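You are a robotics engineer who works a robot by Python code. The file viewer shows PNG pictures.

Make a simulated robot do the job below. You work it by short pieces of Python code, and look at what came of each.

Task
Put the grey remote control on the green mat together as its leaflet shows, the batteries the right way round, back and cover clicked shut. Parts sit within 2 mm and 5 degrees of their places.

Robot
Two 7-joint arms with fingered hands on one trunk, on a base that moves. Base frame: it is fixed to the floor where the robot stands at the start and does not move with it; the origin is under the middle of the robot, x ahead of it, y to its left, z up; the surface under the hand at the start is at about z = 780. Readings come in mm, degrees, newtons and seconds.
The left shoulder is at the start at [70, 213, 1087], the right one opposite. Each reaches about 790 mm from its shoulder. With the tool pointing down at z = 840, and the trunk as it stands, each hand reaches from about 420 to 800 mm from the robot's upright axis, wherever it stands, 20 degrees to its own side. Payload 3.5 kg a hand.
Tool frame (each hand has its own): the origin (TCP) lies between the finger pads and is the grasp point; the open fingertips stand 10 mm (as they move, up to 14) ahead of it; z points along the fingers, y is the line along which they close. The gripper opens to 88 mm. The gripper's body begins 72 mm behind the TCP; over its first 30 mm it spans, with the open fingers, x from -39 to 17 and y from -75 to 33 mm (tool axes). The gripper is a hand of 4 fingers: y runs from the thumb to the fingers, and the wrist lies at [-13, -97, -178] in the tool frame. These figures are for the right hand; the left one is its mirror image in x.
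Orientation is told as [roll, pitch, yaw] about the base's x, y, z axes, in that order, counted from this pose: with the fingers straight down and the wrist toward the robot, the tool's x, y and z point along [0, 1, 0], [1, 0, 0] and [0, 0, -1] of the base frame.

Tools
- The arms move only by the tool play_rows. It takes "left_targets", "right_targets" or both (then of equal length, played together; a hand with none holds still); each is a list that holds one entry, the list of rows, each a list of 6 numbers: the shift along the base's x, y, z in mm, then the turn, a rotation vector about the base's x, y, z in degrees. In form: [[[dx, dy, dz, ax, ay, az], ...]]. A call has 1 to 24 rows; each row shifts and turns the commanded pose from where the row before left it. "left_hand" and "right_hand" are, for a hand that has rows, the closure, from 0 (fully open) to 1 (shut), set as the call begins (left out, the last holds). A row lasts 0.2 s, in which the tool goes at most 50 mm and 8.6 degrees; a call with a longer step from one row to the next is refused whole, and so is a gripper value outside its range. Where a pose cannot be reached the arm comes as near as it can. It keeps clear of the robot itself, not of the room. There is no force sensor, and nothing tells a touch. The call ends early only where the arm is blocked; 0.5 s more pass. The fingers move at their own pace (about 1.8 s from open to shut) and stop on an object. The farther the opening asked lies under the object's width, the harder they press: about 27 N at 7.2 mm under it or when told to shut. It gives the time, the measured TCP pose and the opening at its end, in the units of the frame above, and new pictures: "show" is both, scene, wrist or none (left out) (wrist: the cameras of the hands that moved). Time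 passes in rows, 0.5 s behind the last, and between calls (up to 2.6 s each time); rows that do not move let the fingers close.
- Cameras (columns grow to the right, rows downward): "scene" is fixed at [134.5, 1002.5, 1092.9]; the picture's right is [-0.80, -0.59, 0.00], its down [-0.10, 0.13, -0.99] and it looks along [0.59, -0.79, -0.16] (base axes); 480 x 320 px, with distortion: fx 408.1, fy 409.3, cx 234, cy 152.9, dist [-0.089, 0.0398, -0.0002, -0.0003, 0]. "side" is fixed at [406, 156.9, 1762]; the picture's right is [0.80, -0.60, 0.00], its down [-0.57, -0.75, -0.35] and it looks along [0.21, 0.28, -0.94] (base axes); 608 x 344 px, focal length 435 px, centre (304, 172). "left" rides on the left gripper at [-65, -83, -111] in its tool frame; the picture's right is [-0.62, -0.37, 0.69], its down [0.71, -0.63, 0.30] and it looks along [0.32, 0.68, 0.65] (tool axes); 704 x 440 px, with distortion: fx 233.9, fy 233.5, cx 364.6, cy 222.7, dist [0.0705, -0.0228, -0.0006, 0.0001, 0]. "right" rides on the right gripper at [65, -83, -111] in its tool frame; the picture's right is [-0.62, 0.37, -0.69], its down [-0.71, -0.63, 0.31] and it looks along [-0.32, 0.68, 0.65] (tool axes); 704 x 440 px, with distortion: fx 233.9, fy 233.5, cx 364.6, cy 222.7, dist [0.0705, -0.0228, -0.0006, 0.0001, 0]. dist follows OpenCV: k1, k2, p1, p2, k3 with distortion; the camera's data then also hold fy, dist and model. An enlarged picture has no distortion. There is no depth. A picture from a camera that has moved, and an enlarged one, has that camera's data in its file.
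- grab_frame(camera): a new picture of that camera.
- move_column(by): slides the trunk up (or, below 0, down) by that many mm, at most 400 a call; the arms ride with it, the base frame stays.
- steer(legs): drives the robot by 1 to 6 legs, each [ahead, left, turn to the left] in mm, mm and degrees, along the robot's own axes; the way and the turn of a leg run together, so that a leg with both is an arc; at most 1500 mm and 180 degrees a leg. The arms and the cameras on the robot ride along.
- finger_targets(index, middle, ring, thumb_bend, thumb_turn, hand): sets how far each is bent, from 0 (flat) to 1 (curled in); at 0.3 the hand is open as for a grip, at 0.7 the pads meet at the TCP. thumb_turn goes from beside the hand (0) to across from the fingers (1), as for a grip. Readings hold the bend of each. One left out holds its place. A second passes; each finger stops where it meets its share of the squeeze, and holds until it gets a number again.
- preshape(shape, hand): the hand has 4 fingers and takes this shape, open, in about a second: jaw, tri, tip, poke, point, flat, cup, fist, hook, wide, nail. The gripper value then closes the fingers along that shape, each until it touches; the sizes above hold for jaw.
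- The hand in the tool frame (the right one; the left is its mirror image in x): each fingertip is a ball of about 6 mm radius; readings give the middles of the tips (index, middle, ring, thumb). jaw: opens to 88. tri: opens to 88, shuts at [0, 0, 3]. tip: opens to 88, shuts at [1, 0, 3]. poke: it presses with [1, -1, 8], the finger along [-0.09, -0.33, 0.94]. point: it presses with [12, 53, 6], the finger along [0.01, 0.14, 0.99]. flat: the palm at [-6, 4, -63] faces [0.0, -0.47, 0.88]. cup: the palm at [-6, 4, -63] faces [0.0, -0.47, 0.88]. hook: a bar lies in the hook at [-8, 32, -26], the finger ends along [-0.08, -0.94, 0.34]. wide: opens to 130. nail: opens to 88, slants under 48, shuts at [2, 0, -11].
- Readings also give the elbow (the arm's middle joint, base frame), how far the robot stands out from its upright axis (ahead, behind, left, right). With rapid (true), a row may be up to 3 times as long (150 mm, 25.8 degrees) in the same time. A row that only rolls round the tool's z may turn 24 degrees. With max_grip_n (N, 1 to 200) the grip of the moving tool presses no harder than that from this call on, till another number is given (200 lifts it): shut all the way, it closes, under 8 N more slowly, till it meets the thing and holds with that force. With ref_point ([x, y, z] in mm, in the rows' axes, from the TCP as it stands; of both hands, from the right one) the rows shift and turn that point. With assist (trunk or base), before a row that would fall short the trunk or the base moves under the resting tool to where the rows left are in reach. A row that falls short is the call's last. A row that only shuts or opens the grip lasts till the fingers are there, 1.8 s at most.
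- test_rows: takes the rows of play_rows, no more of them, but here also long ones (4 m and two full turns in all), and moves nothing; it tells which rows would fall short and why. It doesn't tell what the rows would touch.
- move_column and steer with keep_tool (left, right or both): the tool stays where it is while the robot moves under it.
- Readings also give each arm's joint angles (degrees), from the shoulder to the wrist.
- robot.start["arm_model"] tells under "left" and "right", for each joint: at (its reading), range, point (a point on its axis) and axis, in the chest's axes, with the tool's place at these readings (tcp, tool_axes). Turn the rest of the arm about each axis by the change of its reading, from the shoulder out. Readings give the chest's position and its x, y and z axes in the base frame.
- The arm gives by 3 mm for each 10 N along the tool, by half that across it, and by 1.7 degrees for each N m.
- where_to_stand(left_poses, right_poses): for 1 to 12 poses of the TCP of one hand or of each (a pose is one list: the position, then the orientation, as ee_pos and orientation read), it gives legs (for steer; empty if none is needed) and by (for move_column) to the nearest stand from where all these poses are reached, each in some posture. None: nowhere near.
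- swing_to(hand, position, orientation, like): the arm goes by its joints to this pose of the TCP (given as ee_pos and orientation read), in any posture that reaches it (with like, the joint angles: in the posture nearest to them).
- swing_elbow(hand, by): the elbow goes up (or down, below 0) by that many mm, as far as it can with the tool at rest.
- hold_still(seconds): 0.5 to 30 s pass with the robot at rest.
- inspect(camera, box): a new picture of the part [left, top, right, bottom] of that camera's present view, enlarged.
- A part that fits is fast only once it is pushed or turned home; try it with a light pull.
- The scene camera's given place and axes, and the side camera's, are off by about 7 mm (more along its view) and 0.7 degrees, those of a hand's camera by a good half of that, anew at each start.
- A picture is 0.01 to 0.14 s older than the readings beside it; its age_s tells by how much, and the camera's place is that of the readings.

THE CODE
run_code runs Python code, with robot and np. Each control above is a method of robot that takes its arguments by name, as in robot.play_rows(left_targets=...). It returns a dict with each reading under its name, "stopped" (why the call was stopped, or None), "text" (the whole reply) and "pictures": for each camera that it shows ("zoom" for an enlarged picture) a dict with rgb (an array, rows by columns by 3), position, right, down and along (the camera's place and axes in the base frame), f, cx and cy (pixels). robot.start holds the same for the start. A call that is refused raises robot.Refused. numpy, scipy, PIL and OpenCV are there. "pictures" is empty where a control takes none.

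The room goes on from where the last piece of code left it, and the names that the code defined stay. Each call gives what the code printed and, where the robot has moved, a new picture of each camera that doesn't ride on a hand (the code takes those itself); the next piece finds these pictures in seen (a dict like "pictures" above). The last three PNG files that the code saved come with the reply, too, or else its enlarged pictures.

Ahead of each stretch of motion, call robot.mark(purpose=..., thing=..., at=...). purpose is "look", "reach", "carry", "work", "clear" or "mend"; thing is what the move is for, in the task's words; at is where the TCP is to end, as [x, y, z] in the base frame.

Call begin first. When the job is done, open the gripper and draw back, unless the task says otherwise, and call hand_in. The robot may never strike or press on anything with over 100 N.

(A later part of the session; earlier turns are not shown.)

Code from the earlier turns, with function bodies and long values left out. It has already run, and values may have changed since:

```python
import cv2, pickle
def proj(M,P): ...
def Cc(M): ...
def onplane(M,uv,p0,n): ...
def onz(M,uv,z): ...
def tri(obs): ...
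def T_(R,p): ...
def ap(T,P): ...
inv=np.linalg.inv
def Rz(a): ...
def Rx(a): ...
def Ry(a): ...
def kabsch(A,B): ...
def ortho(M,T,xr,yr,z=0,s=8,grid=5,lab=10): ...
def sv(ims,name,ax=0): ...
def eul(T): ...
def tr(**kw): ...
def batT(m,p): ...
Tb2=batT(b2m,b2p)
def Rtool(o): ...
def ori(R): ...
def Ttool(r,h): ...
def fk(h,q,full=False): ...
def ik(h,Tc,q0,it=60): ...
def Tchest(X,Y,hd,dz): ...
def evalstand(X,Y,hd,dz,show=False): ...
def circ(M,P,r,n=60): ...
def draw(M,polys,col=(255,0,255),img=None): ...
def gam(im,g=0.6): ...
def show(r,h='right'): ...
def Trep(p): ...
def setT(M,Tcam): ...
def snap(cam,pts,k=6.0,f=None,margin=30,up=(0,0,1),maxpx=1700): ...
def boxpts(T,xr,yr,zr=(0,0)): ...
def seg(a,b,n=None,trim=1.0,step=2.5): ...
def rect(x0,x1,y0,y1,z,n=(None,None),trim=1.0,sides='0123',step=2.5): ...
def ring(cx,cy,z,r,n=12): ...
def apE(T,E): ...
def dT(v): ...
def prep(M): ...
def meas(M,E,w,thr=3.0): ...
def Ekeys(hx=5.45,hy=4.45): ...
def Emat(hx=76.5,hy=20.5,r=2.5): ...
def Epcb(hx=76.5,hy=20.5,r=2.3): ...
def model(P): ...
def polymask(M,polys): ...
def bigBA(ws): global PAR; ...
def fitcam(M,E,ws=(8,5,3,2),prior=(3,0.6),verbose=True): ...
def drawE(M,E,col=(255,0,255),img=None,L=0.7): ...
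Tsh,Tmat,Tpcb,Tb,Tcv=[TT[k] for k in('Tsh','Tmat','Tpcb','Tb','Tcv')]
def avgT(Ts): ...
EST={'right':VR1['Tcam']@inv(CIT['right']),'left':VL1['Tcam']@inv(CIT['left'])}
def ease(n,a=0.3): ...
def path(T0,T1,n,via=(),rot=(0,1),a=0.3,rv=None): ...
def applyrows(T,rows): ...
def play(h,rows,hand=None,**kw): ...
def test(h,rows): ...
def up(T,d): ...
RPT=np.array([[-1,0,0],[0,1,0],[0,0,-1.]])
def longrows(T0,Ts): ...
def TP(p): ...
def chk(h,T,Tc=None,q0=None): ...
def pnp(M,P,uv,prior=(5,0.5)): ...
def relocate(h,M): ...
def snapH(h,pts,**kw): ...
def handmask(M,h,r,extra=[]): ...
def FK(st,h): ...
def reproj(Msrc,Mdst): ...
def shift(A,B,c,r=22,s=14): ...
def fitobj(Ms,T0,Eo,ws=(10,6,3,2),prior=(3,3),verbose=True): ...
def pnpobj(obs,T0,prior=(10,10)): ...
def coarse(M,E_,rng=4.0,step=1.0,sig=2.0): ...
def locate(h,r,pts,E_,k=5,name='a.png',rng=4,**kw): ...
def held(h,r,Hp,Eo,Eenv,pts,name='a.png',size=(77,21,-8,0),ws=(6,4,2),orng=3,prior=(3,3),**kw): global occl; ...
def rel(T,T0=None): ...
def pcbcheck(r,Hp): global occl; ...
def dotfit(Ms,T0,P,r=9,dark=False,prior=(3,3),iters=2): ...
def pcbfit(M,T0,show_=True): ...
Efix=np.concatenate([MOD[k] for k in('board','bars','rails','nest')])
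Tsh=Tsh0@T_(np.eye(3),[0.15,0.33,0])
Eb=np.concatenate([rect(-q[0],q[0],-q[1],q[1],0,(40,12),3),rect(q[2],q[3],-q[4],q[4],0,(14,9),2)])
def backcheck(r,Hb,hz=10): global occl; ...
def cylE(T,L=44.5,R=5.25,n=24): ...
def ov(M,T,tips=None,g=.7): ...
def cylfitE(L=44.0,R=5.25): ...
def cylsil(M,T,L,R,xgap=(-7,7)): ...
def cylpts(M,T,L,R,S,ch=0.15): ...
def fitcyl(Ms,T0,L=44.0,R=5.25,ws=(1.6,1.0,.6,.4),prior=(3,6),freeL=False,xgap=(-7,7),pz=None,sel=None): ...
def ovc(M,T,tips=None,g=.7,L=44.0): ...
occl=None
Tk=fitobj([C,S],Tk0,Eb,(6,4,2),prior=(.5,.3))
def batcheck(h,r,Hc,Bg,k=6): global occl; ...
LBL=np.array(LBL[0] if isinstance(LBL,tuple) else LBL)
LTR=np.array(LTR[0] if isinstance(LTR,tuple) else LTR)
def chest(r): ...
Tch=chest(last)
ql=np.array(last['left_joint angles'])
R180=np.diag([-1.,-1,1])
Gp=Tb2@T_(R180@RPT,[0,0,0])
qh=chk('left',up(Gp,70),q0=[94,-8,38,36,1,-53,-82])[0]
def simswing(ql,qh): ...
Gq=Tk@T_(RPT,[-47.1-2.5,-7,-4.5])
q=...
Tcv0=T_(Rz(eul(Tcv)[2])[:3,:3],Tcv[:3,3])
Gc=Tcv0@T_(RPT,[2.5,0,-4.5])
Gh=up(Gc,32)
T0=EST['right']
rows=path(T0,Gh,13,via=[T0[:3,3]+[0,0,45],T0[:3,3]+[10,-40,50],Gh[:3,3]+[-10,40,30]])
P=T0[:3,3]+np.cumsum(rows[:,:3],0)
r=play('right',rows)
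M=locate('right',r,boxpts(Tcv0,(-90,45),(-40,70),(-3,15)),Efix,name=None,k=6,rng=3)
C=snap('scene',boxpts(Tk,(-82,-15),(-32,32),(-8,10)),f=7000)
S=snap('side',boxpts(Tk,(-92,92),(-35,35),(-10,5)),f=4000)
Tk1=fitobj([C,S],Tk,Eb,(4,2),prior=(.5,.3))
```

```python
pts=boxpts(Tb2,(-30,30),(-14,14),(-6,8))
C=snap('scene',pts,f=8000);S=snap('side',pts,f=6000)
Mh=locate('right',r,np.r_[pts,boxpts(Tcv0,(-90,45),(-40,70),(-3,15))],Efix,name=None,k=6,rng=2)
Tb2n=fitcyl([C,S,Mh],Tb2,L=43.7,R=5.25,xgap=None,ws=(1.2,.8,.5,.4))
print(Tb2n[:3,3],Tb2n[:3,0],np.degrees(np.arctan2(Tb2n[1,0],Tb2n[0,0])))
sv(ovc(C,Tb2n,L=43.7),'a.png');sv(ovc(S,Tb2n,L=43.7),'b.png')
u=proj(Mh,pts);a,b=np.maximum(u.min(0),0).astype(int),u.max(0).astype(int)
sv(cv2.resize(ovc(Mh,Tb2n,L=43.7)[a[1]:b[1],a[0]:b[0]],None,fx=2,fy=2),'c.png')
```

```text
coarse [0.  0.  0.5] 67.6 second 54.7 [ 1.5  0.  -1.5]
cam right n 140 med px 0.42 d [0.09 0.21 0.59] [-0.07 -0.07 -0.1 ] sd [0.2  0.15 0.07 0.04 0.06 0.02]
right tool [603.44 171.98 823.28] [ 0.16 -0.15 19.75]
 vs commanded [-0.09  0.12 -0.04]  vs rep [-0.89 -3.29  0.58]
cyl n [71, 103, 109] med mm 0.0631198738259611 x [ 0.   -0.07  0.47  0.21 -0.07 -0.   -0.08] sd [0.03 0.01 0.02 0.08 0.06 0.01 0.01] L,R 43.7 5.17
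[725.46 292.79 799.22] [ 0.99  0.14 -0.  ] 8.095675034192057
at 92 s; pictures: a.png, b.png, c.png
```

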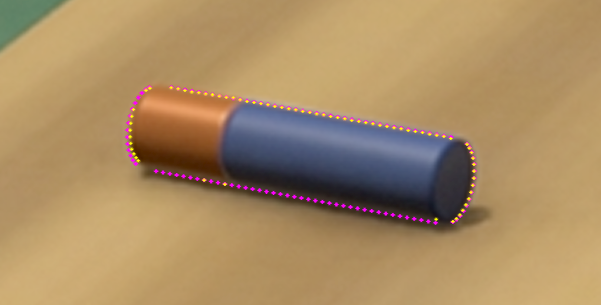

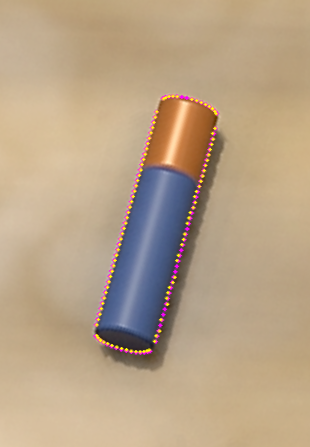

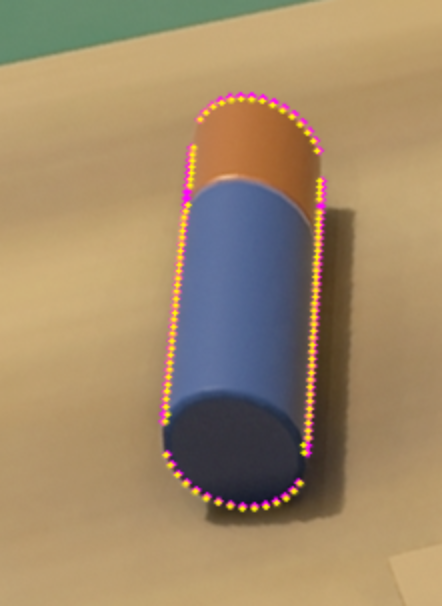

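```python
Tb2=T_(Rz(8.1)[:3,:3],Tb2n[:3,3]-[0,0,.2])
Gp=Tb2@T_(R180@RPT,[2.5,0,0]);Gp[2,3]=793.7+7.0-11.3
Gh=up(Gp,78);pos=Gh[:3,3]+[1.5,1.5,-2];print(pos,ori(Gh[:3,:3]))
robot.mark(purpose='reach',thing='second battery',at=(Gp[:3,3]+[1.5,1.5,-2]).round(1).tolist())
r=robot.preshape(shape='nail',hand='left');show(r,'left')
try:
    r=robot.swing_to(hand='left',position=pos.round(1).tolist(),orientation=[0,0,-81.9],like=[102,-4,42,43,3,-53,-80]);show(r,'left');print(r['text'][:1500])
except robot.Refused as e: print('refused',e)
```

```text
[729.44 294.64 865.4 ] [  0.    0.  -81.9]
stopped None t 92.8 left [414.1, 707.8, 1095.8] [0.0, 0.1, 8.1] open 88.0 bend [0.3, 0.92, 0.93, 0.33, 0.97] 
 tips [[-1.0, 49.1, 2.0], [6.3, -3.1, -37.7], [21.9, -6.5, -42.9], [0.5, -49.3, 0.7]] 
 q [163.0, -12.8, -79.1, 123.2, -67.9, -27.8, -22.4] chest [128.6, 275.5, 1086.4]
stopped None t 97.2 left [728.0, 294.5, 865.3] [-0.1, 0.1, -81.9] open 87.9 bend [0.3, 0.93, 0.95, 0.3, 0.97] 
 tips [[0.5, 48.7, 2.5], [6.6, -3.4, -38.5], [20.9, -5.9, -45.9], [0.5, -49.3, 0.7]] 
 q [103.7, -5.9, 35.2, 42.9, -5.6, -54.0, -72.8] chest [130.2, 276.0, 1083.6]
time: 97.2
left_ee_pos: [728.0, 294.5, 865.3]
left_orientation: [-0.1, 0.1, -81.9]
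left_opening: 87.9
left_shape: nail
left_bend: [0.3, 0.93, 0.95, 0.3, 0.97]
left_fingertips: [[0.5, 48.7, 2.5], [6.6, -3.4, -38.5], [20.9, -5.9, -45.9], [0.5, -49.3, 0.7]]
left_joint angles: [103.7, -5.9, 35.2, 42.9, -5.6, -54.0, -72.8]
left_elbow: [459.2, 490.5, 1129.8]
right_ee_pos: [605.1, 173.8, 821.7]
right_orientation: [0.3, -0.1, 19.6]
right_opening: 17.5
right_shape: nail
right_bend: [0.72, 0.93, 0.95, 0.5, 1.0]
right_fingertips: [[1.3, 15.1, -10.6], [-7.3, -3.2, -40.1], [-21.4, -6.3, -47.0], [2.1, -16.0, -11.5]]
right_joint angles: [113.8, 46.2, 54.4, 127.7, 48.7, 31.1, -29.5]
right_elbow: [460.4, -93.2, 1159.7]
trunk travel left (down, up): [-650.0, 190.0]
robot x, y, heading: [123.8, 278.3, 7.9]
stands out: [660.0, 265.0, 270.0, 484.0]
chest position: [130.2, 276.0, 1083.6]
chest axes: [[0.9904, 0.1385, -0.0037], [-0.1385, 0.9904, 0.001], [0.0038, -0.0004, 1.0]]
at 97 s; pictures: scene, side
```

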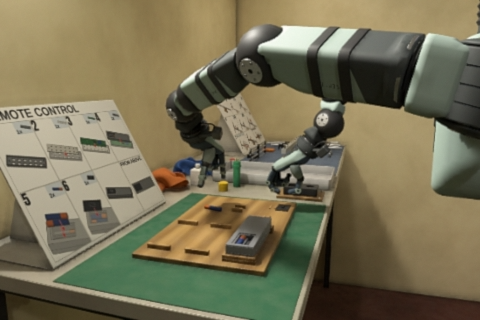

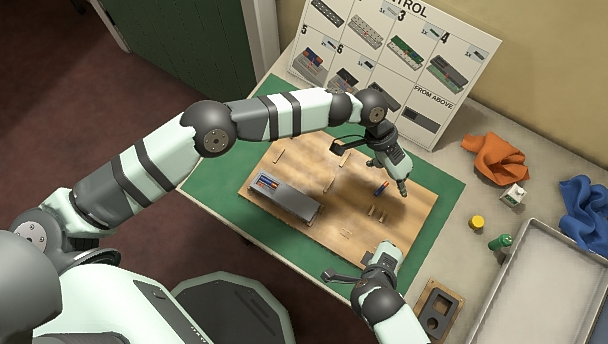

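```python
EST['left']=TP(list(np.array(r['left_ee_pos'])-[1.5,1.5,-2])+list(r['left_orientation']))
ML=locate('left',r,boxpts(Tb2,(-75,70),(-120,100),(-6,10)),Efix,name='a.png',k=5,rng=5)
print(ap(inv(Tb2),ML['tips'][[0,3]]))
pts=np.r_[ML['tips'][[0,3]]+15,ML['tips'][[0,3]]-15,ML['tips'][[0,3]]+[-15,15,25]]
C=snap('scene',pts,f=6000);S=snap('side',pts,f=5000)
Mh=locate('right',r,np.r_[pts,boxpts(Tcv0,(-90,45),(-40,70),(-3,15))],Efix,name=None,k=6,rng=2)
def crop(M,im,pts,m=20,fx=1):
    u=proj(M,pts);a,b=np.maximum(u.min(0)-m,0).astype(int),(u.max(0)+m).astype(int)
    return cv2.resize(im[a[1]:b[1],a[0]:b[0]],None,fx=fx,fy=fx,interpolation=cv2.INTER_CUBIC)
tp=ML['tips'][[0,3]]
dr=lambda M:draw(M,[circ(M,t,6) for t in tp],(0,255,255),img=gam(M['rgb'],.6))
sv([dr(C),dr(S)],'b.png',1);sv(crop(Mh,dr(Mh),pts,fx=1.5),'c.png')
```

```text
coarse [1.  1.5 1. ] 53.7 second 41.1 [ 1.   0.  -0.5]
cam left n 107 med px 0.35 d [-0.05  0.45 -0.95] [ 0.13 -0.17 -0.09] sd [0.15 0.15 0.04 0.03 0.03 0.02]
left tool [725.54 291.52 865.68] [ -0.13  -0.11 -81.79]
 vs commanded [-0.96 -1.48 -1.62]  vs rep [-5.16 -4.88  2.6 ]
[[  0.49 -49.97  64.25]
 [  0.3   48.03  65.87]]
 coarse [-0.5  0.   0.5] 87.7 second 58.7 [ 1.  0. -1.]
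cam right n 171 med px 0.31 d [-0.09  0.5   0.67] [-0.15 -0.03 -0.03] sd [0.08 0.07 0.06 0.02 0.02 0.01]
right tool [603.64 172.16 823.34] [ 0.21 -0.15 19.76]
 vs commanded [0.19 0.18 0.06]  vs rep [-0.27 -2.52  0.59]
at 97 s; pictures: a.png, b.png, c.png
```

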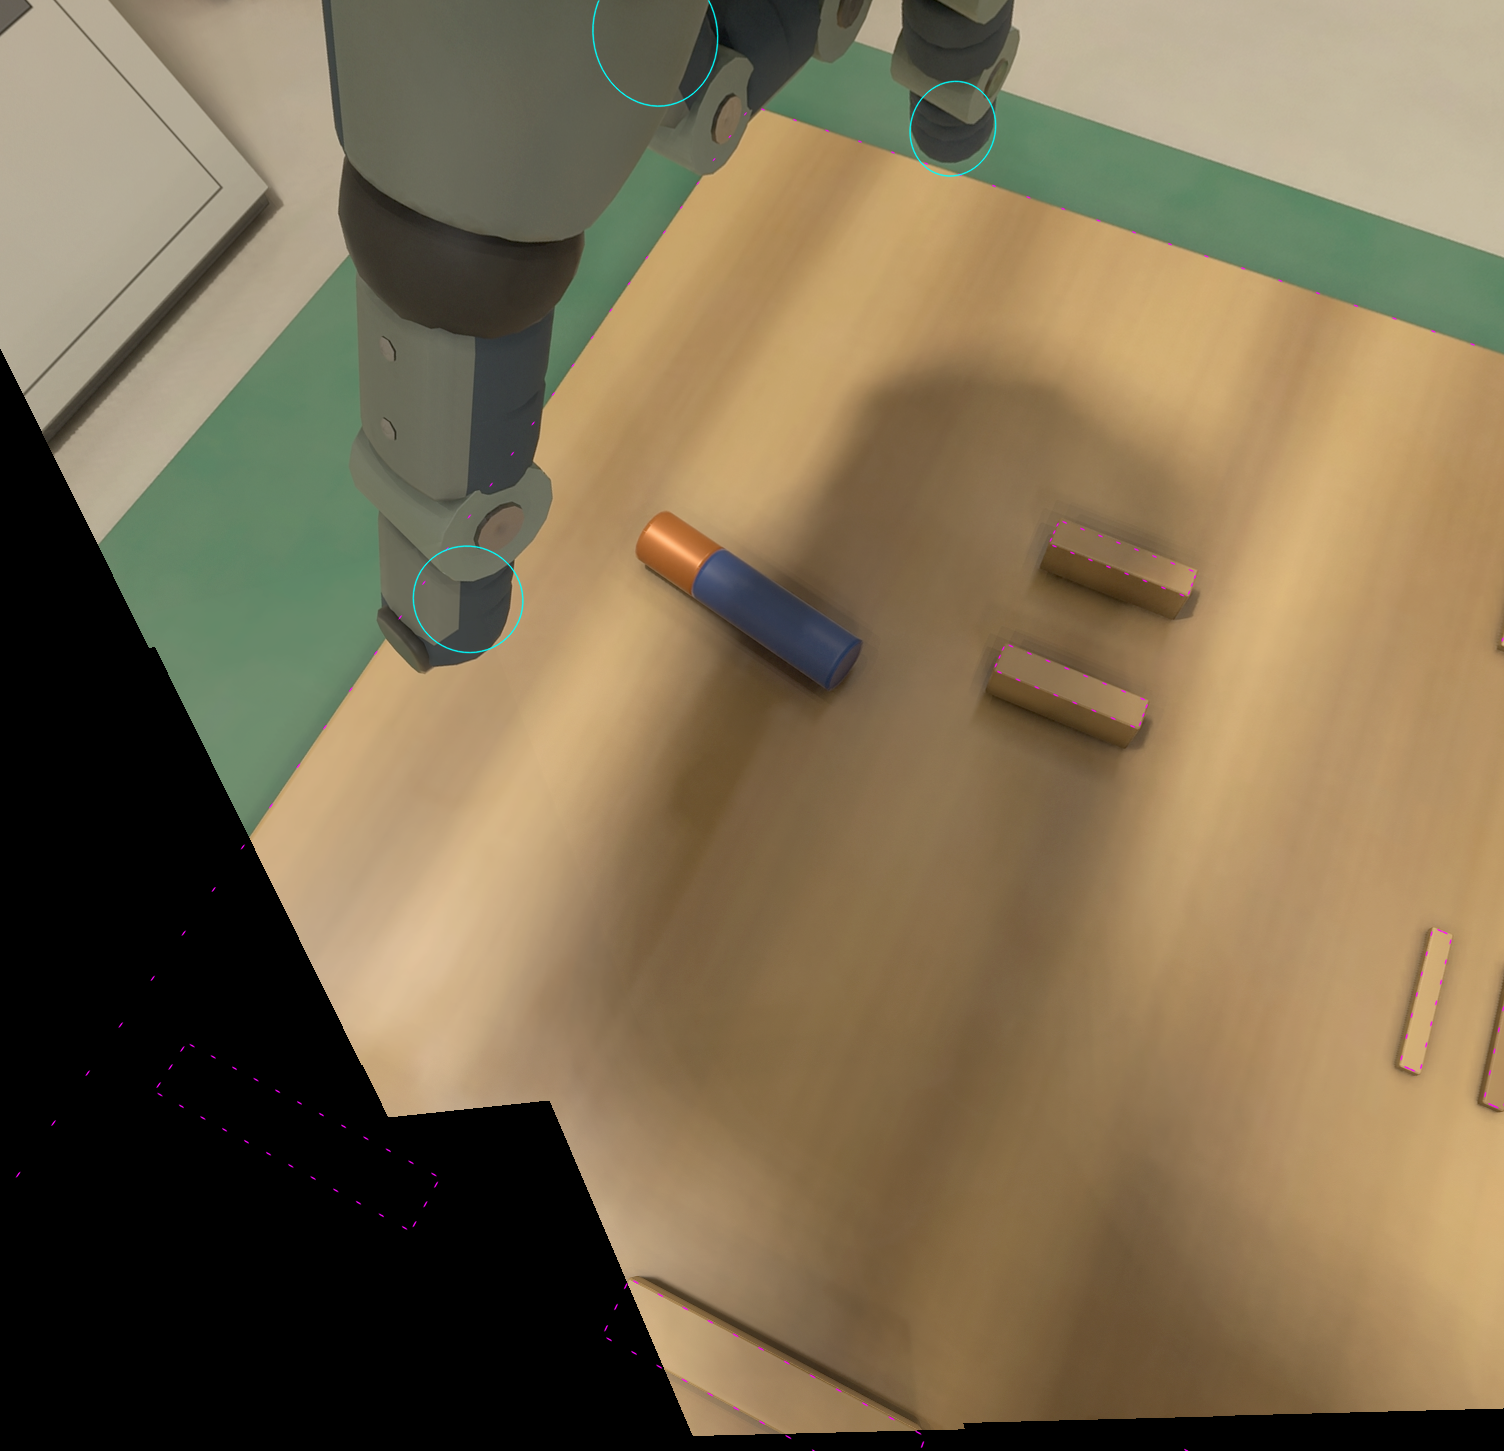

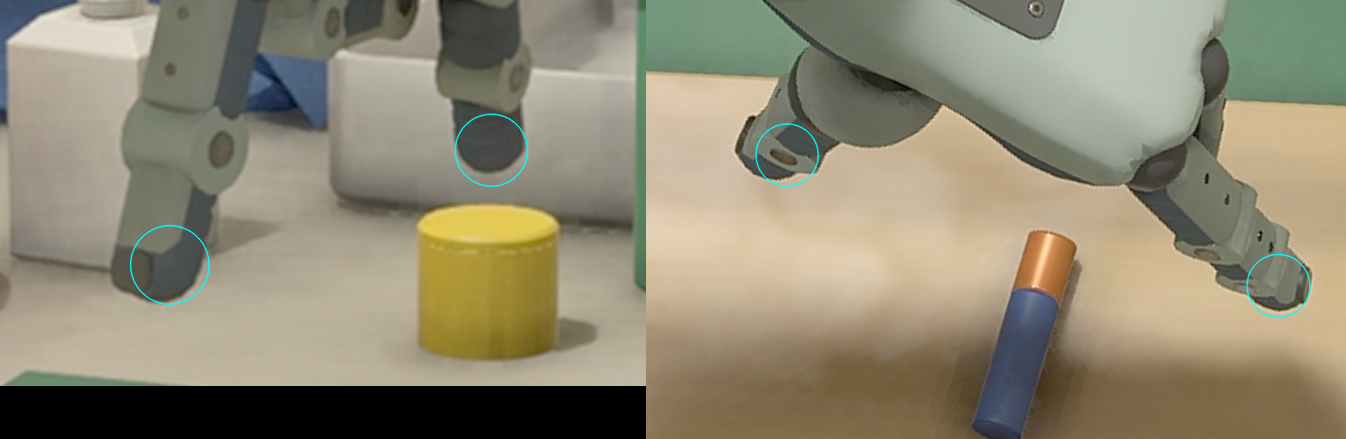

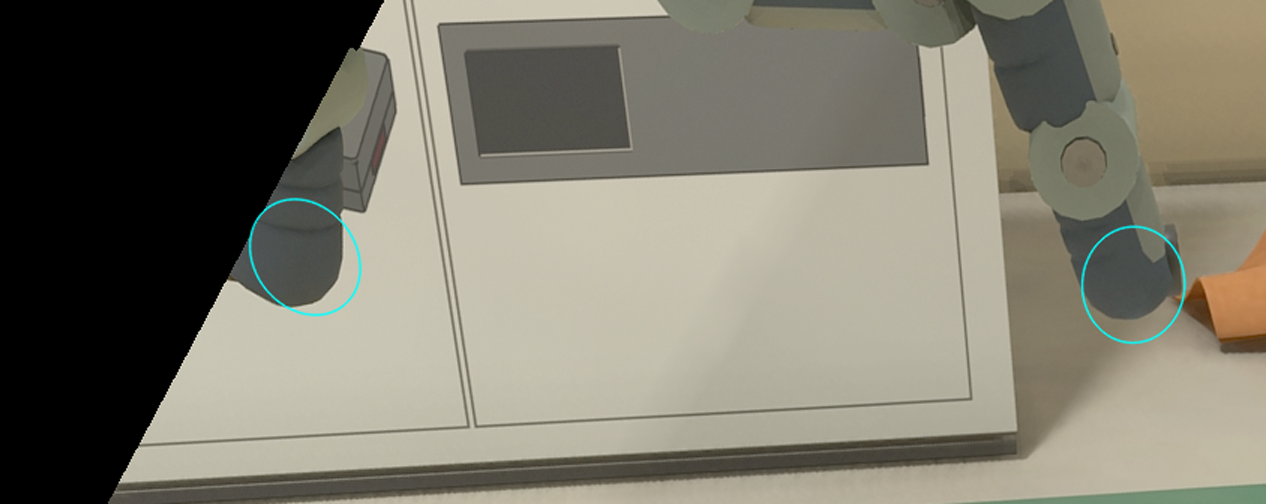

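```python
Gh=up(Gp,16)
rows=path(EST['left'],Gh,8);test('left',rows)
r=play('left',rows,hand=0.765)
ML=locate('left',r,boxpts(Tb2,(-75,70),(-120,80),(-6,10)),Efix,name=None,k=5,rng=3)
tp=ML['tips'][[0,3]];print(ap(inv(Tb2),tp))
pts=boxpts(Tb2,(-28,28),(-48,48),(-6,40))
C=snap('scene',pts,f=7000);S=snap('side',pts,f=6000)
Mh=locate('right',r,np.r_[pts,boxpts(Tcv0,(-90,45),(-40,70),(-3,15))],Efix,name=None,k=6,rng=2)
dr=lambda M:ovc(M,Tb2,tp,g=.6,L=43.7)
sv(crop(ML,dr(ML),pts),'a.png');sv([dr(C),dr(S)],'b.png',1);sv(crop(Mh,dr(Mh),pts,fx=1.5),'c.png')
```

```text
every row is in reach
left fingertips at the last pose, as now bent (base frame): [[739.0, 248.0, 803.0], [738.0, 300.0, 844.0], [752.0, 305.0, 851.0], [725.0, 346.0, 804.0]]
stopped None t 99.3 left [731.7, 295.9, 805.1] [-0.1, 0.1, -81.9] open 25.9 bend [0.71, 0.93, 0.95, 0.48, 1.0] 
 tips [[-1.5, 16.1, -10.7], [7.4, -2.9, -39.7], [20.9, -6.0, -46.9], [-1.4, -21.3, -11.7]] 
 q [94.1, -8.2, 33.1, 34.5, -6.9, -53.4, -75.2] chest [130.4, 275.9, 1083.6]
 est [727.94 293.14 805.4 ] [  0.    0.  -81.9]
 coarse [0. 0. 0.] 27.4 second 22.2 [ 0.5 -1.5 -1.5]
cam left n 58 med px 0.13 d [-0.12  0.6  -0.21] [ 0.12 -0.07 -0.07] sd [0.17 0.24 0.11 0.09 0.06 0.03]
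left tool [727.75 293.41 805.34] [ -0.11  -0.15 -81.8 ]
 vs commanded [-0.19  0.27 -0.06]  vs rep [-6.48 -3.1   5.09]
[[  0.9  -15.78  17.07]
 [  0.94  21.62  17.98]]
 coarse [0. 0. 0.] 84.0 second 60.3 [ 1.5  0.  -1.5]
cam right n 159 med px 0.34 d [-0.07  0.83  0.03] [-0.23  0.09 -0.03] sd [0.11 0.1  0.06 0.03 0.03 0.02]
right tool [603.43 172.35 823.43] [ 0.11 -0.19 19.68]
 vs commanded [-0.21  0.19  0.09]  vs rep [-0.66 -2.03  0.62]
at 99 s; pictures: scene, side, a.png, b.png, c.png
```

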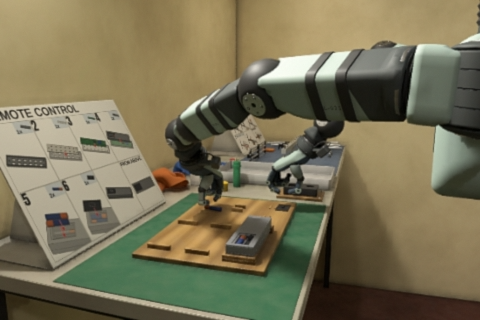

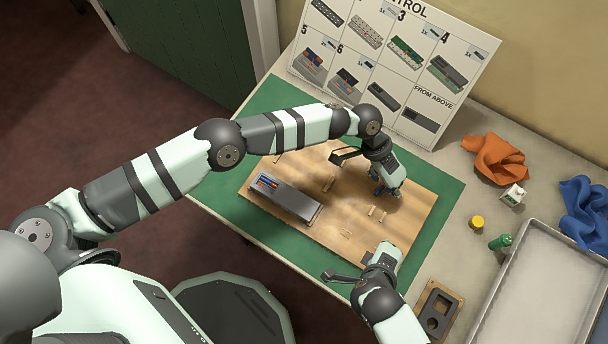

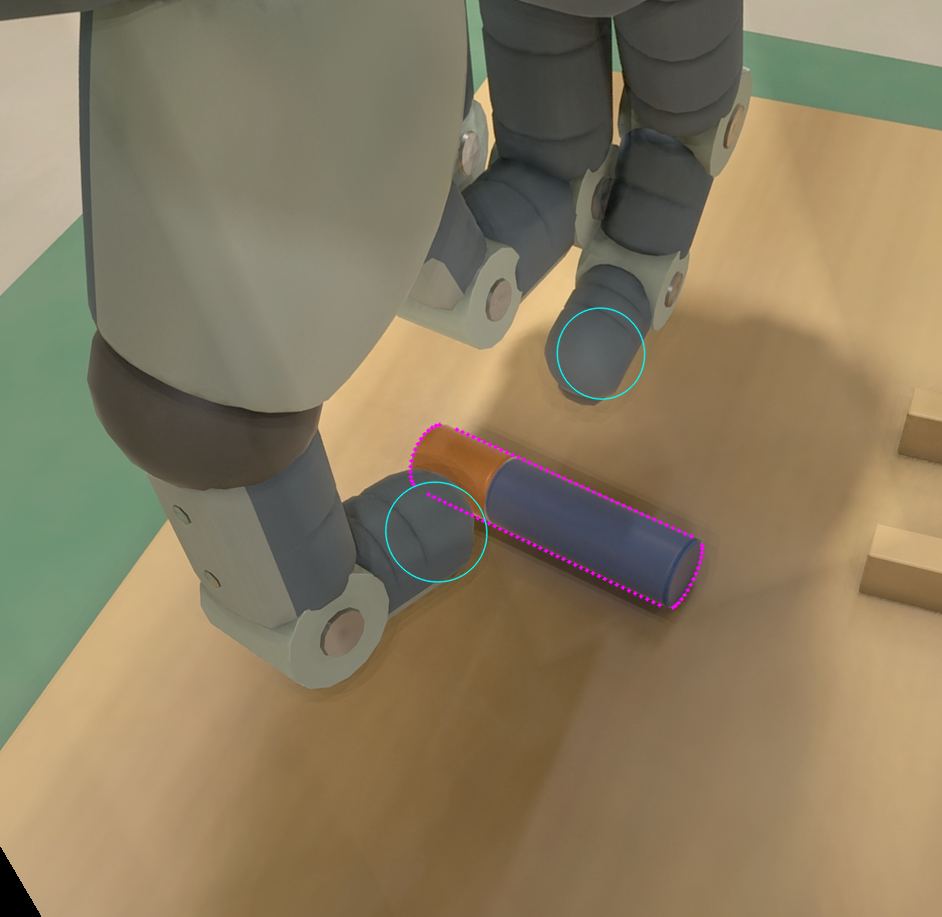

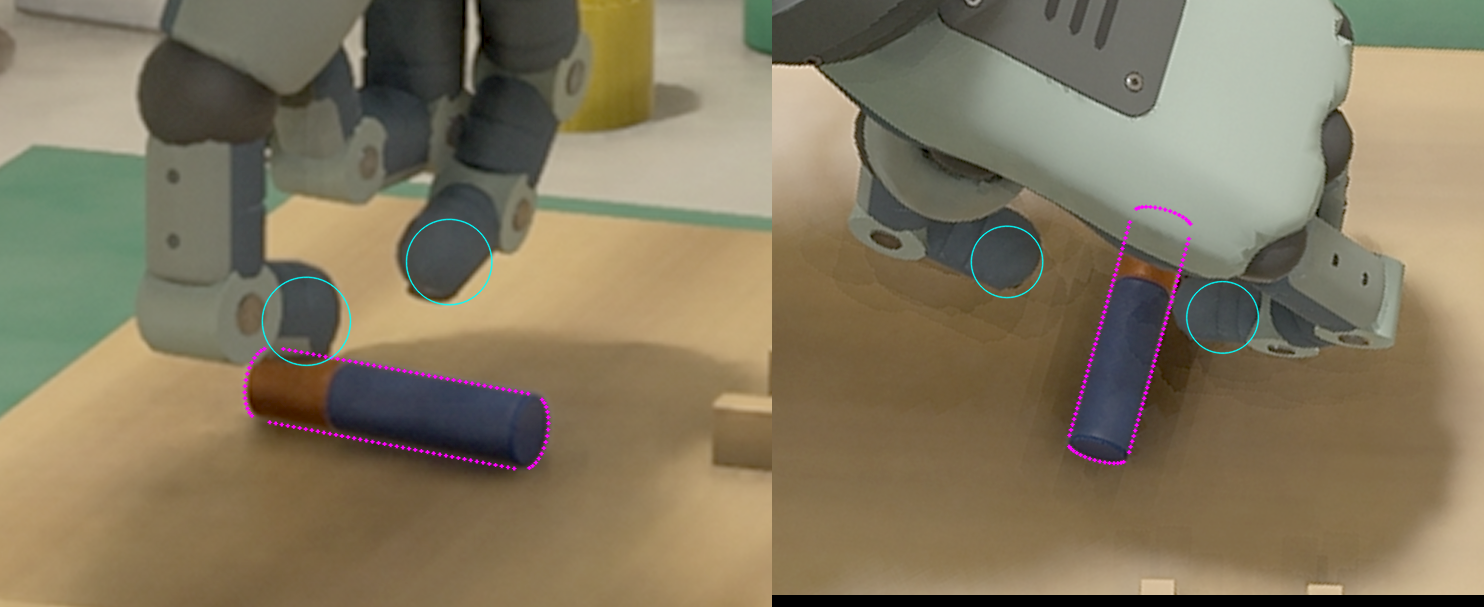

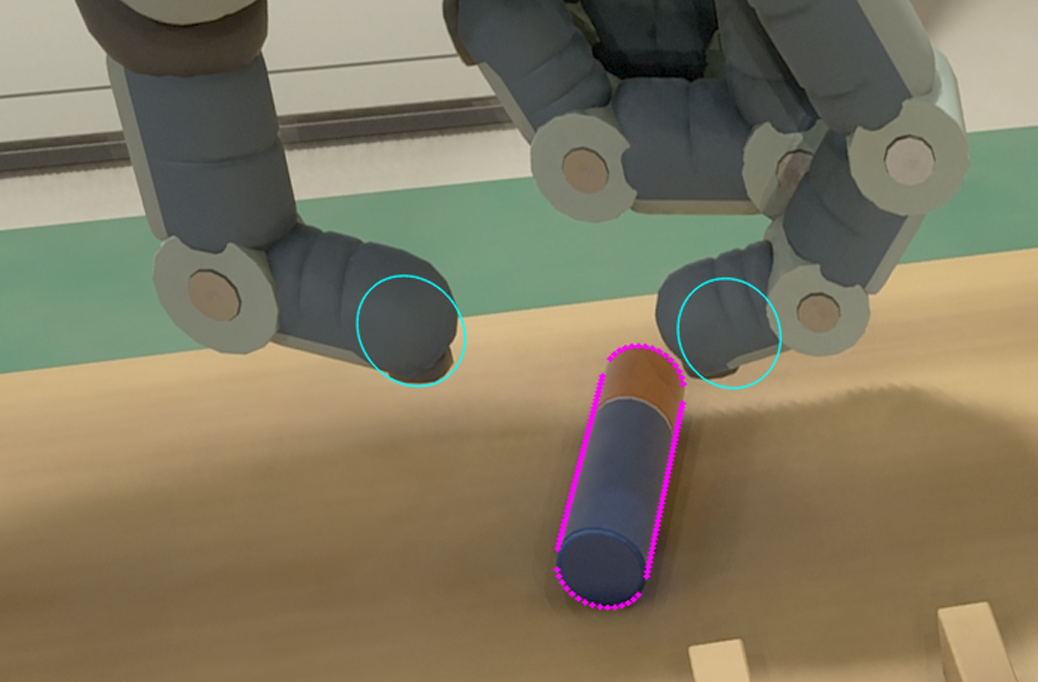

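```python
d=Tb2[:3,:3]@np.array([-0.8,-3.4,-17.2])
G=EST['left'].copy();G[:3,3]+=d
r=play('left',path(EST['left'],G,4))
def lookL():
    global ML,Mh,C,tp
    ML=locate('left',r,boxpts(Tb2,(-75,70),(-120,80),(-6,10)),Efix,name=None,k=5,rng=3)
    tp=ML['tips'][[0,3]];print(ap(inv(Tb2),tp))
    pts=boxpts(Tb2,(-28,28),(-42,42),(-6,25))
    C=snap('scene',pts,f=7000)
    Mh=locate('right',r,np.r_[pts,boxpts(Tcv0,(-90,45),(-40,70),(-3,15))],Efix,name=None,k=6,rng=2)
    sv(crop(ML,dr(ML),pts),'a.png');sv(dr(C),'b.png');sv(crop(Mh,dr(Mh),pts,fx=1.5),'c.png')
lookL()
```

```text
stopped None t 100.7 left [732.0, 294.2, 787.9] [-0.1, 0.1, -81.9] open 21.7 bend [0.71, 0.93, 0.95, 0.5, 1.0] 
 tips [[-2.1, 17.2, -11.2], [6.8, -2.5, -39.2], [20.6, -6.7, -45.9], [-0.2, -17.1, -11.2]] 
 q [90.9, -9.4, 32.6, 30.9, -7.0, -53.7, -75.9] chest [130.3, 275.9, 1083.6]
 est [727.44 289.93 788.14] [ -0.11  -0.15 -81.8 ]
 coarse [0.  0.5 0. ] 25.8 second 23.5 [ 0.5 -1.  -1.5]
cam left n 58 med px 0.14 d [0.33 0.74 0.06] [ 0.23 -0.01 -0.15] sd [0.18 0.25 0.12 0.1  0.06 0.04]
left tool [727.4  289.66 788.27] [ -0.12  -0.12 -81.81]
 vs commanded [-0.03 -0.27  0.13]  vs rep [-5.9  -4.89  4.66]
[[ -0.57 -20.55   0.5 ]
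 [  1.27  13.75   0.42]]
 coarse [-0.5  0.   0.5] 79.1 second 59.6 [ 1.   0.5 -1. ]
cam right n 155 med px 0.37 d [-0.31  0.56  0.38] [-0.22  0.09 -0.02] sd [0.12 0.11 0.07 0.03 0.03 0.02]
right tool [603.48 172.31 823.36] [ 0.13 -0.2  19.68]
 vs commanded [ 0.05 -0.04 -0.07]  vs rep [-0.61 -2.    0.56]
at 101 s; pictures: scene, side, a.png, b.png, c.png
```

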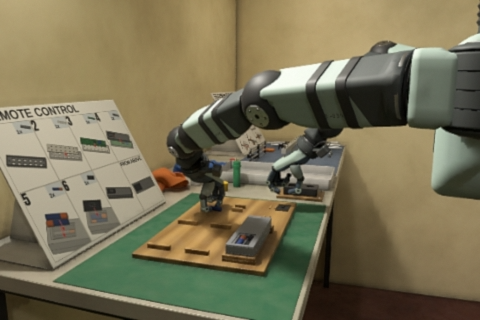

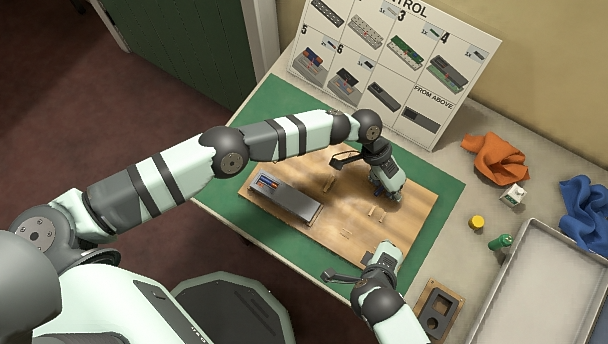

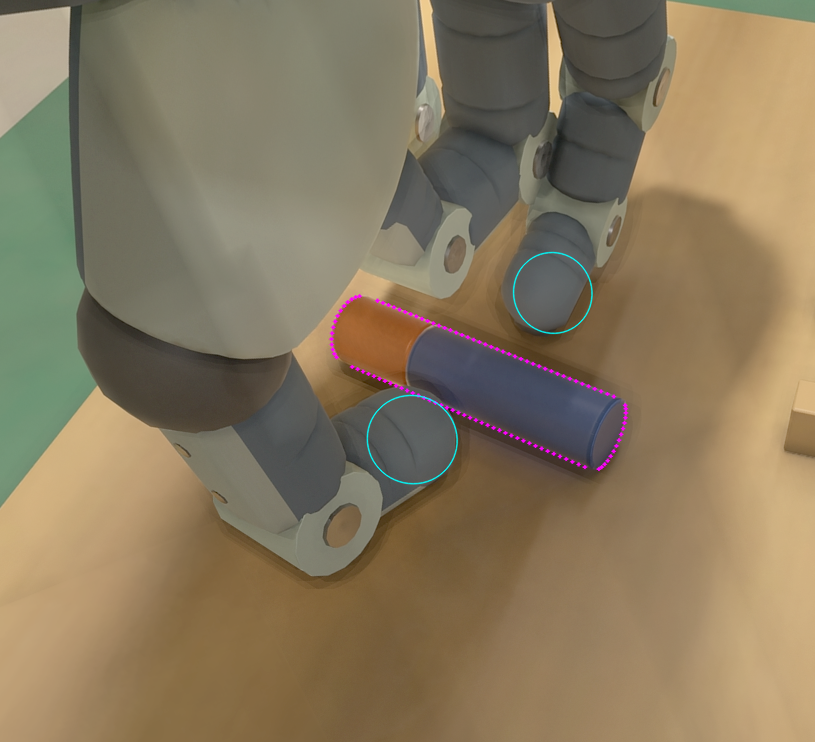

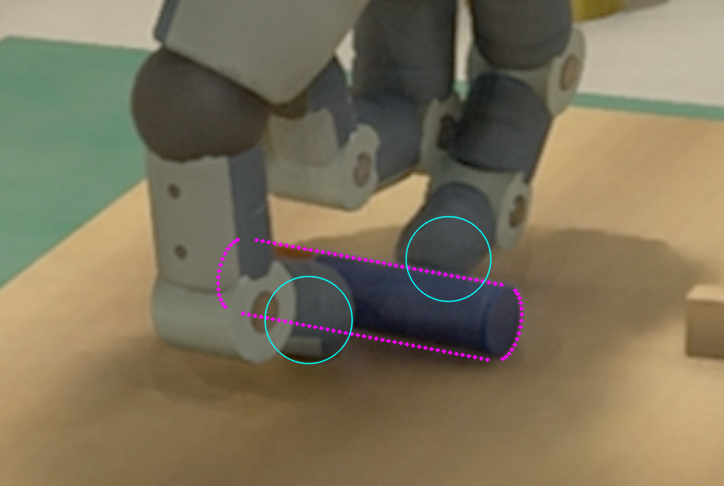

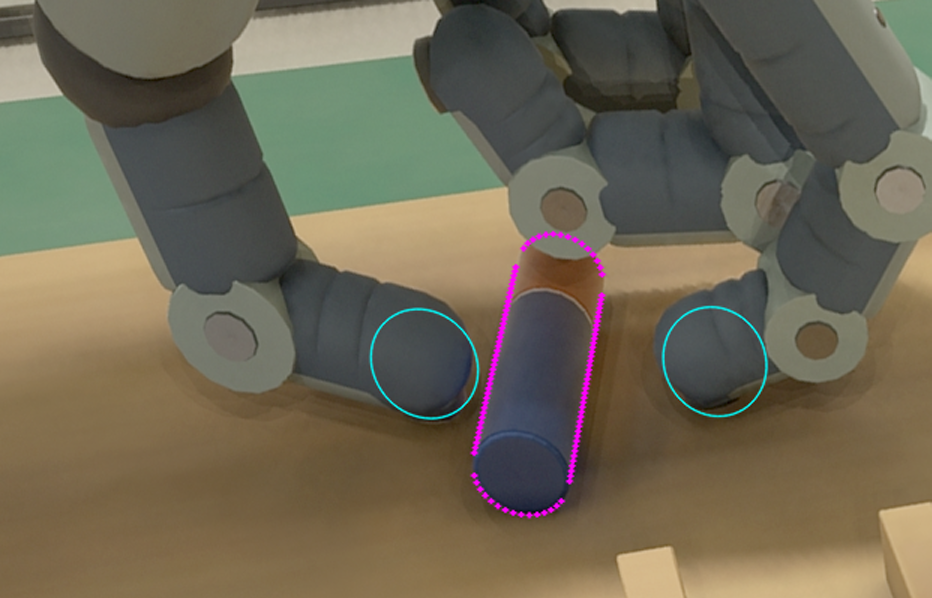

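```python
r=play('left',[[0,0,-0.2,0,0,0],[0]*6,[0]*6,[0]*6],hand=1.0,max_grip_n=5)
lookL()
```

```text
stopped None t 102.6 left [732.4, 294.0, 787.7] [-0.1, 0.1, -81.9] open 6.1 bend [0.75, 0.98, 0.99, 0.5, 1.0] 
 tips [[-2.5, 7.3, -11.0], [6.8, -3.6, -45.7], [20.7, -5.8, -51.3], [-1.3, -11.1, -11.8]] 
 q [90.6, -9.6, 32.7, 30.2, -6.9, -54.1, -75.9] chest [130.3, 275.9, 1083.6]
 est [727.4  289.66 788.07] [ -0.12  -0.12 -81.81]
 coarse [-0.5  0.   0.5] 26.0 second 23.8 [ 0.  -1.5 -1. ]
cam left n 59 med px 0.11 d [0.2  1.02 0.21] [ 0.21 -0.03 -0.16] sd [0.16 0.23 0.11 0.09 0.06 0.04]
left tool [727.77 290.18 787.87] [ -0.13  -0.13 -81.81]
 vs commanded [ 0.37  0.52 -0.21]  vs rep [-6.02 -4.14  4.45]
[[ -0.55 -10.18  -0.13]
 [  0.62   8.22   0.63]]
 coarse [-0.5  0.   0.5] 78.8 second 58.8 [ 1.   0.5 -1. ]
cam right n 153 med px 0.42 d [-0.41  0.75  0.54] [-0.25  0.09 -0.04] sd [0.1  0.12 0.05 0.03 0.03 0.02]
right tool [603.38 172.36 823.45] [ 0.1  -0.17 19.66]
 vs commanded [-0.1   0.05  0.09]  vs rep [-0.66 -1.84  0.65]
at 103 s; pictures: scene, side, a.png, b.png, c.png
```

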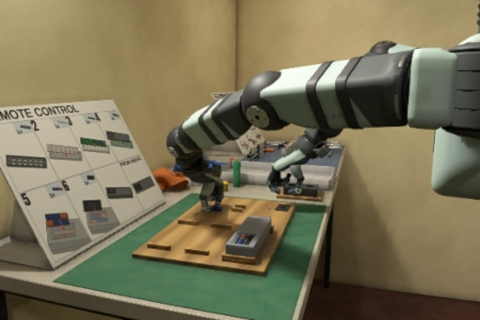

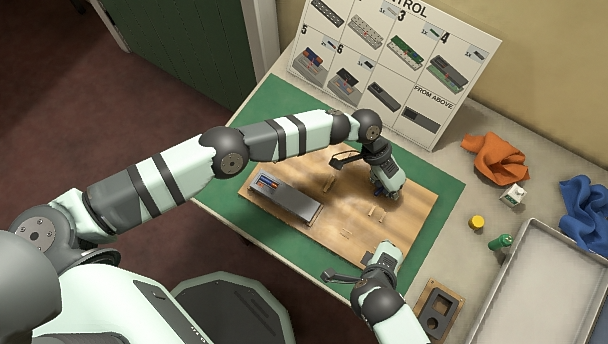

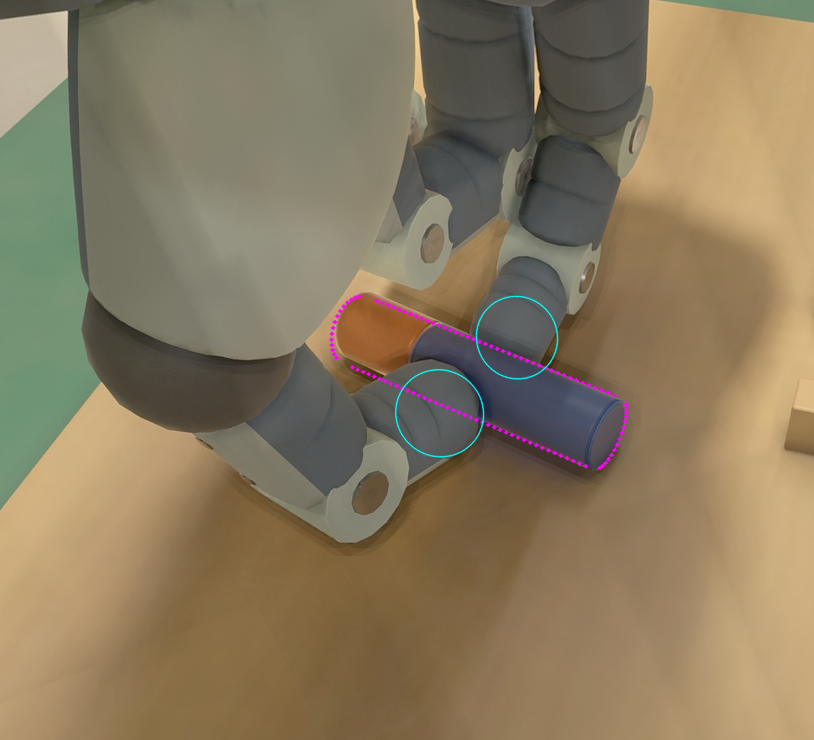

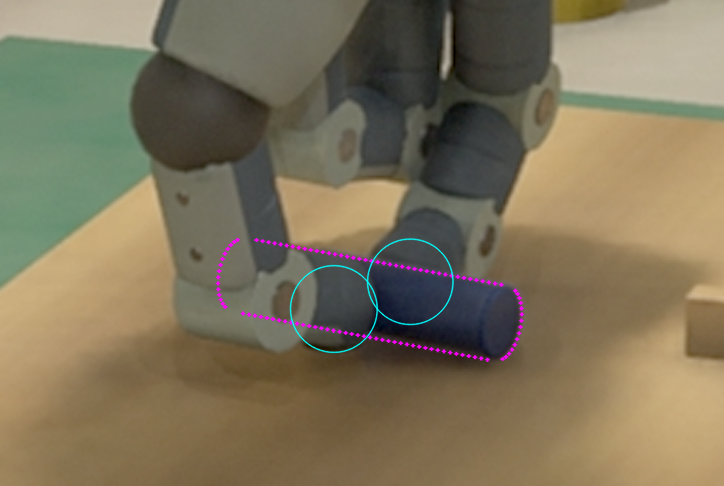

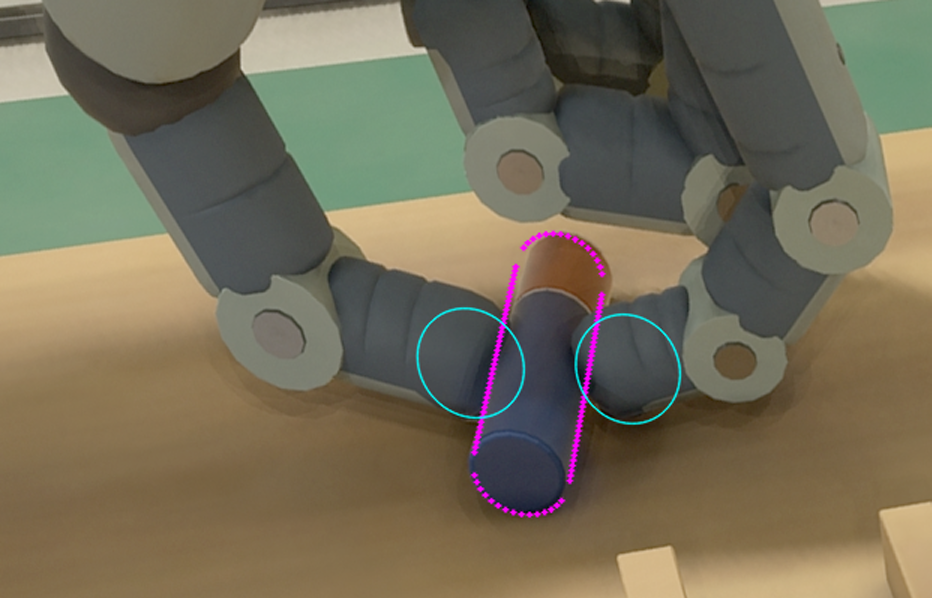

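```python
Tc=fitcyl([ML,Mh,C],Tb2,L=43.7,R=5.2,xgap=(-9,9),ws=(1.4,.8,.5,.4))
Hc2=inv(EST['left'])@Tc;print(Hc2[:3,3],Hc2[:3,0].round(3).tolist())
Tk=Tk1.copy()
Bg2=Tk@T_(R180,[-46.8,-6.8,6.2])
# keep roll about the battery axis as in the hand: tool upright
G=Bg2@inv(Hc2);print(G[:3,3],ori(G[:3,:3]))
Gh=up(G,10)
T0=EST['left'];T1=up(T0,20)
rows=np.r_[np.array([[0,0,4,0,0,0],[0,0,8,0,0,0],[0,0,8,0,0,0]],float),path(T1,Gh,18,via=[T1[:3,3]+[-5,5,55],Gh[:3,3]+[40,-25,22]],rot=(0.0,.97),a=.2)]
P=T0[:3,3]+np.cumsum(rows[:,:3],0);print(np.c_[ap(inv(Tk),P),np.cumsum(rows[:,5])].round(0).tolist())
test('left',rows)
```

```text
cyl n [76, 67, 39] med mm 0.054882209640630716 x [ 0.02 -0.41  0.05  0.12 -2.23 -0.25  0.07] sd [0.04 0.02 0.03 0.1  0.07 0.08 0.01] L,R 43.45 5.27
[ -1.92  -2.48 -11.2 ] [0.999, 0.041, -0.0]
[514.77 455.45 818.96] [ 0.06 -0.28 23.12]
[[181.0, 136.0, -32.0, 0.0], [181.0, 136.0, -24.0, 0.0], [181.0, 136.0, -16.0, 0.0], [181.0, 136.0, -14.0, 2.0], [179.0, 135.0, -8.0, 6.0], [173.0, 131.0, -0.0, 12.0], [163.0, 126.0, 7.0, 19.0], [150.0, 118.0, 13.0, 26.0], [134.0, 109.0, 17.0, 33.0], [117.0, 99.0, 20.0, 40.0], [98.0, 87.0, 22.0, 47.0], [78.0, 76.0, 23.0, 54.0], [58.0, 63.0, 23.0, 61.0], [37.0, 51.0, 22.0, 68.0], [18.0, 39.0, 21.0, 75.0], [-0.0, 28.0, 18.0, 82.0], [-17.0, 17.0, 15.0, 89.0], [-31.0, 8.0, 12.0, 96.0], [-42.0, 1.0, 8.0, 102.0], [-47.0, -3.0, 6.0, 105.0], [-49.0, -4.0, 5.0, 105.0]]
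every row is in reach
left fingertips at the last pose, as now bent (base frame): [[526.0, 458.0, 840.0], [513.0, 463.0, 875.0], [505.0, 475.0, 880.0], [509.0, 452.0, 841.0]]
at 103 s; pictures: scene, side
```

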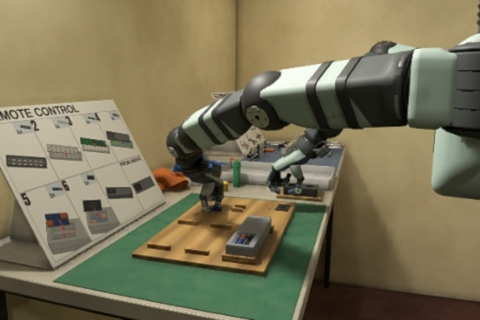

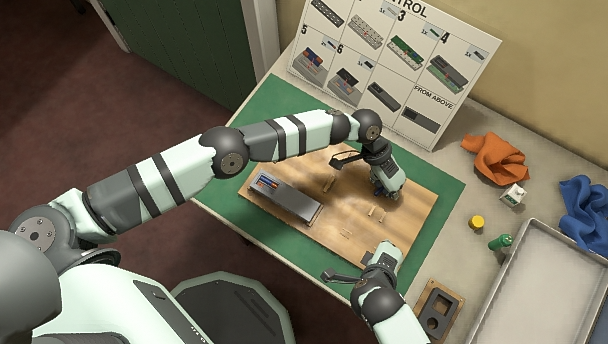

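```python
robot.mark(purpose='carry',thing='second battery',at=(G[:3,3]+[2,1.5,-1.5]).round(1).tolist())
r=play('left',rows)
def batcheckL(r,Hc):
    global occl
    occl=boxpts(Hc,(-24,24),(-7,7),(-7,7))
    try: M=locate('left',r,boxpts(Tk,(-110,10),(-30,60),(-22,25)),np.r_[Efix,apE(Tk,Eb)],name=None,k=6,rng=5)
    finally: occl=None
    C=snap('scene',boxpts(Tk,(-82,-15),(-42,35),(-8,35)),f=7000)
    Tc=fitcyl([M,C],EST['left']@Hc,L=43.6,R=5.2,prior=(1.5,3),xgap=(-8,8))
    H=inv(EST['left'])@Tc;D=inv(Tk)@Tc;print('in hand',H[:3,3],H[:3,0].round(3).tolist(),'\nin back',D[:3,3],'axis',D[:3,0].round(3).tolist(),'tips',ap(inv(Tk),M['tips'][[0,3]]).round(1).tolist())
    sv(drawE(M,apE(Tk,Eb),(0,255,0),img=ovc(M,Tc,M['tips'][[0,3]],L=43.6)),'a.png');sv(drawE(C,apE(Tk,Eb),(0,255,0),img=ovc(C,Tc,M['tips'][[0,3]],L=43.6)),'b.png')
    return M,Tc,H
M,Tc,Hc2b=batcheckL(r,Hc2)
```

```text
stopped None t 107.9 left [518.5, 458.2, 829.4] [0.5, 0.0, 22.7] open 5.5 bend [0.75, 1.0, 1.0, 0.5, 1.0] 
 tips [[-3.3, 7.1, -10.0], [6.2, -2.0, -48.3], [22.3, -3.9, -54.0], [-1.3, -11.1, -11.8]] 
 q [128.0, 5.0, 43.0, 134.6, 60.5, 24.7, 44.1] chest [128.5, 274.5, 1086.1]
 est [514.77 455.45 828.96] [ 0.06 -0.28 23.12]
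 coarse [-2.  -0.5 -1. ] 72.1 second 54.9 [-3.5 -2.   0.5]
cam left n 148 med px 0.22 d [-0.21  0.59 -0.08] [ 0.12  0.1  -0.08] sd [0.07 0.11 0.07 0.03 0.02 0.04]
left tool [516.85 456.22 829.73] [ 0.38 -0.09 22.81]
 vs commanded [2.08 0.77 0.77]  vs rep [ 1.98 -0.48  4.26]
cyl n [76, 71] med mm 0.08215345772801787 x [-0.44  0.49  0.09  0.33 -0.13 -0.    0.  ] sd [0.04 0.03 0.03 0.1  0.1  0.01 0.01] L,R 43.6 5.2
in hand [ -2.34  -2.99 -11.29] [0.999, 0.043, 0.006] 
in back [-46.31  -5.03  17.05] axis [-1.0, 0.008, -0.0] tips [[-45.7, 5.1, 15.7], [-47.1, -13.2, 17.6]]
at 108 s; pictures: scene, side, a.png, b.png
```

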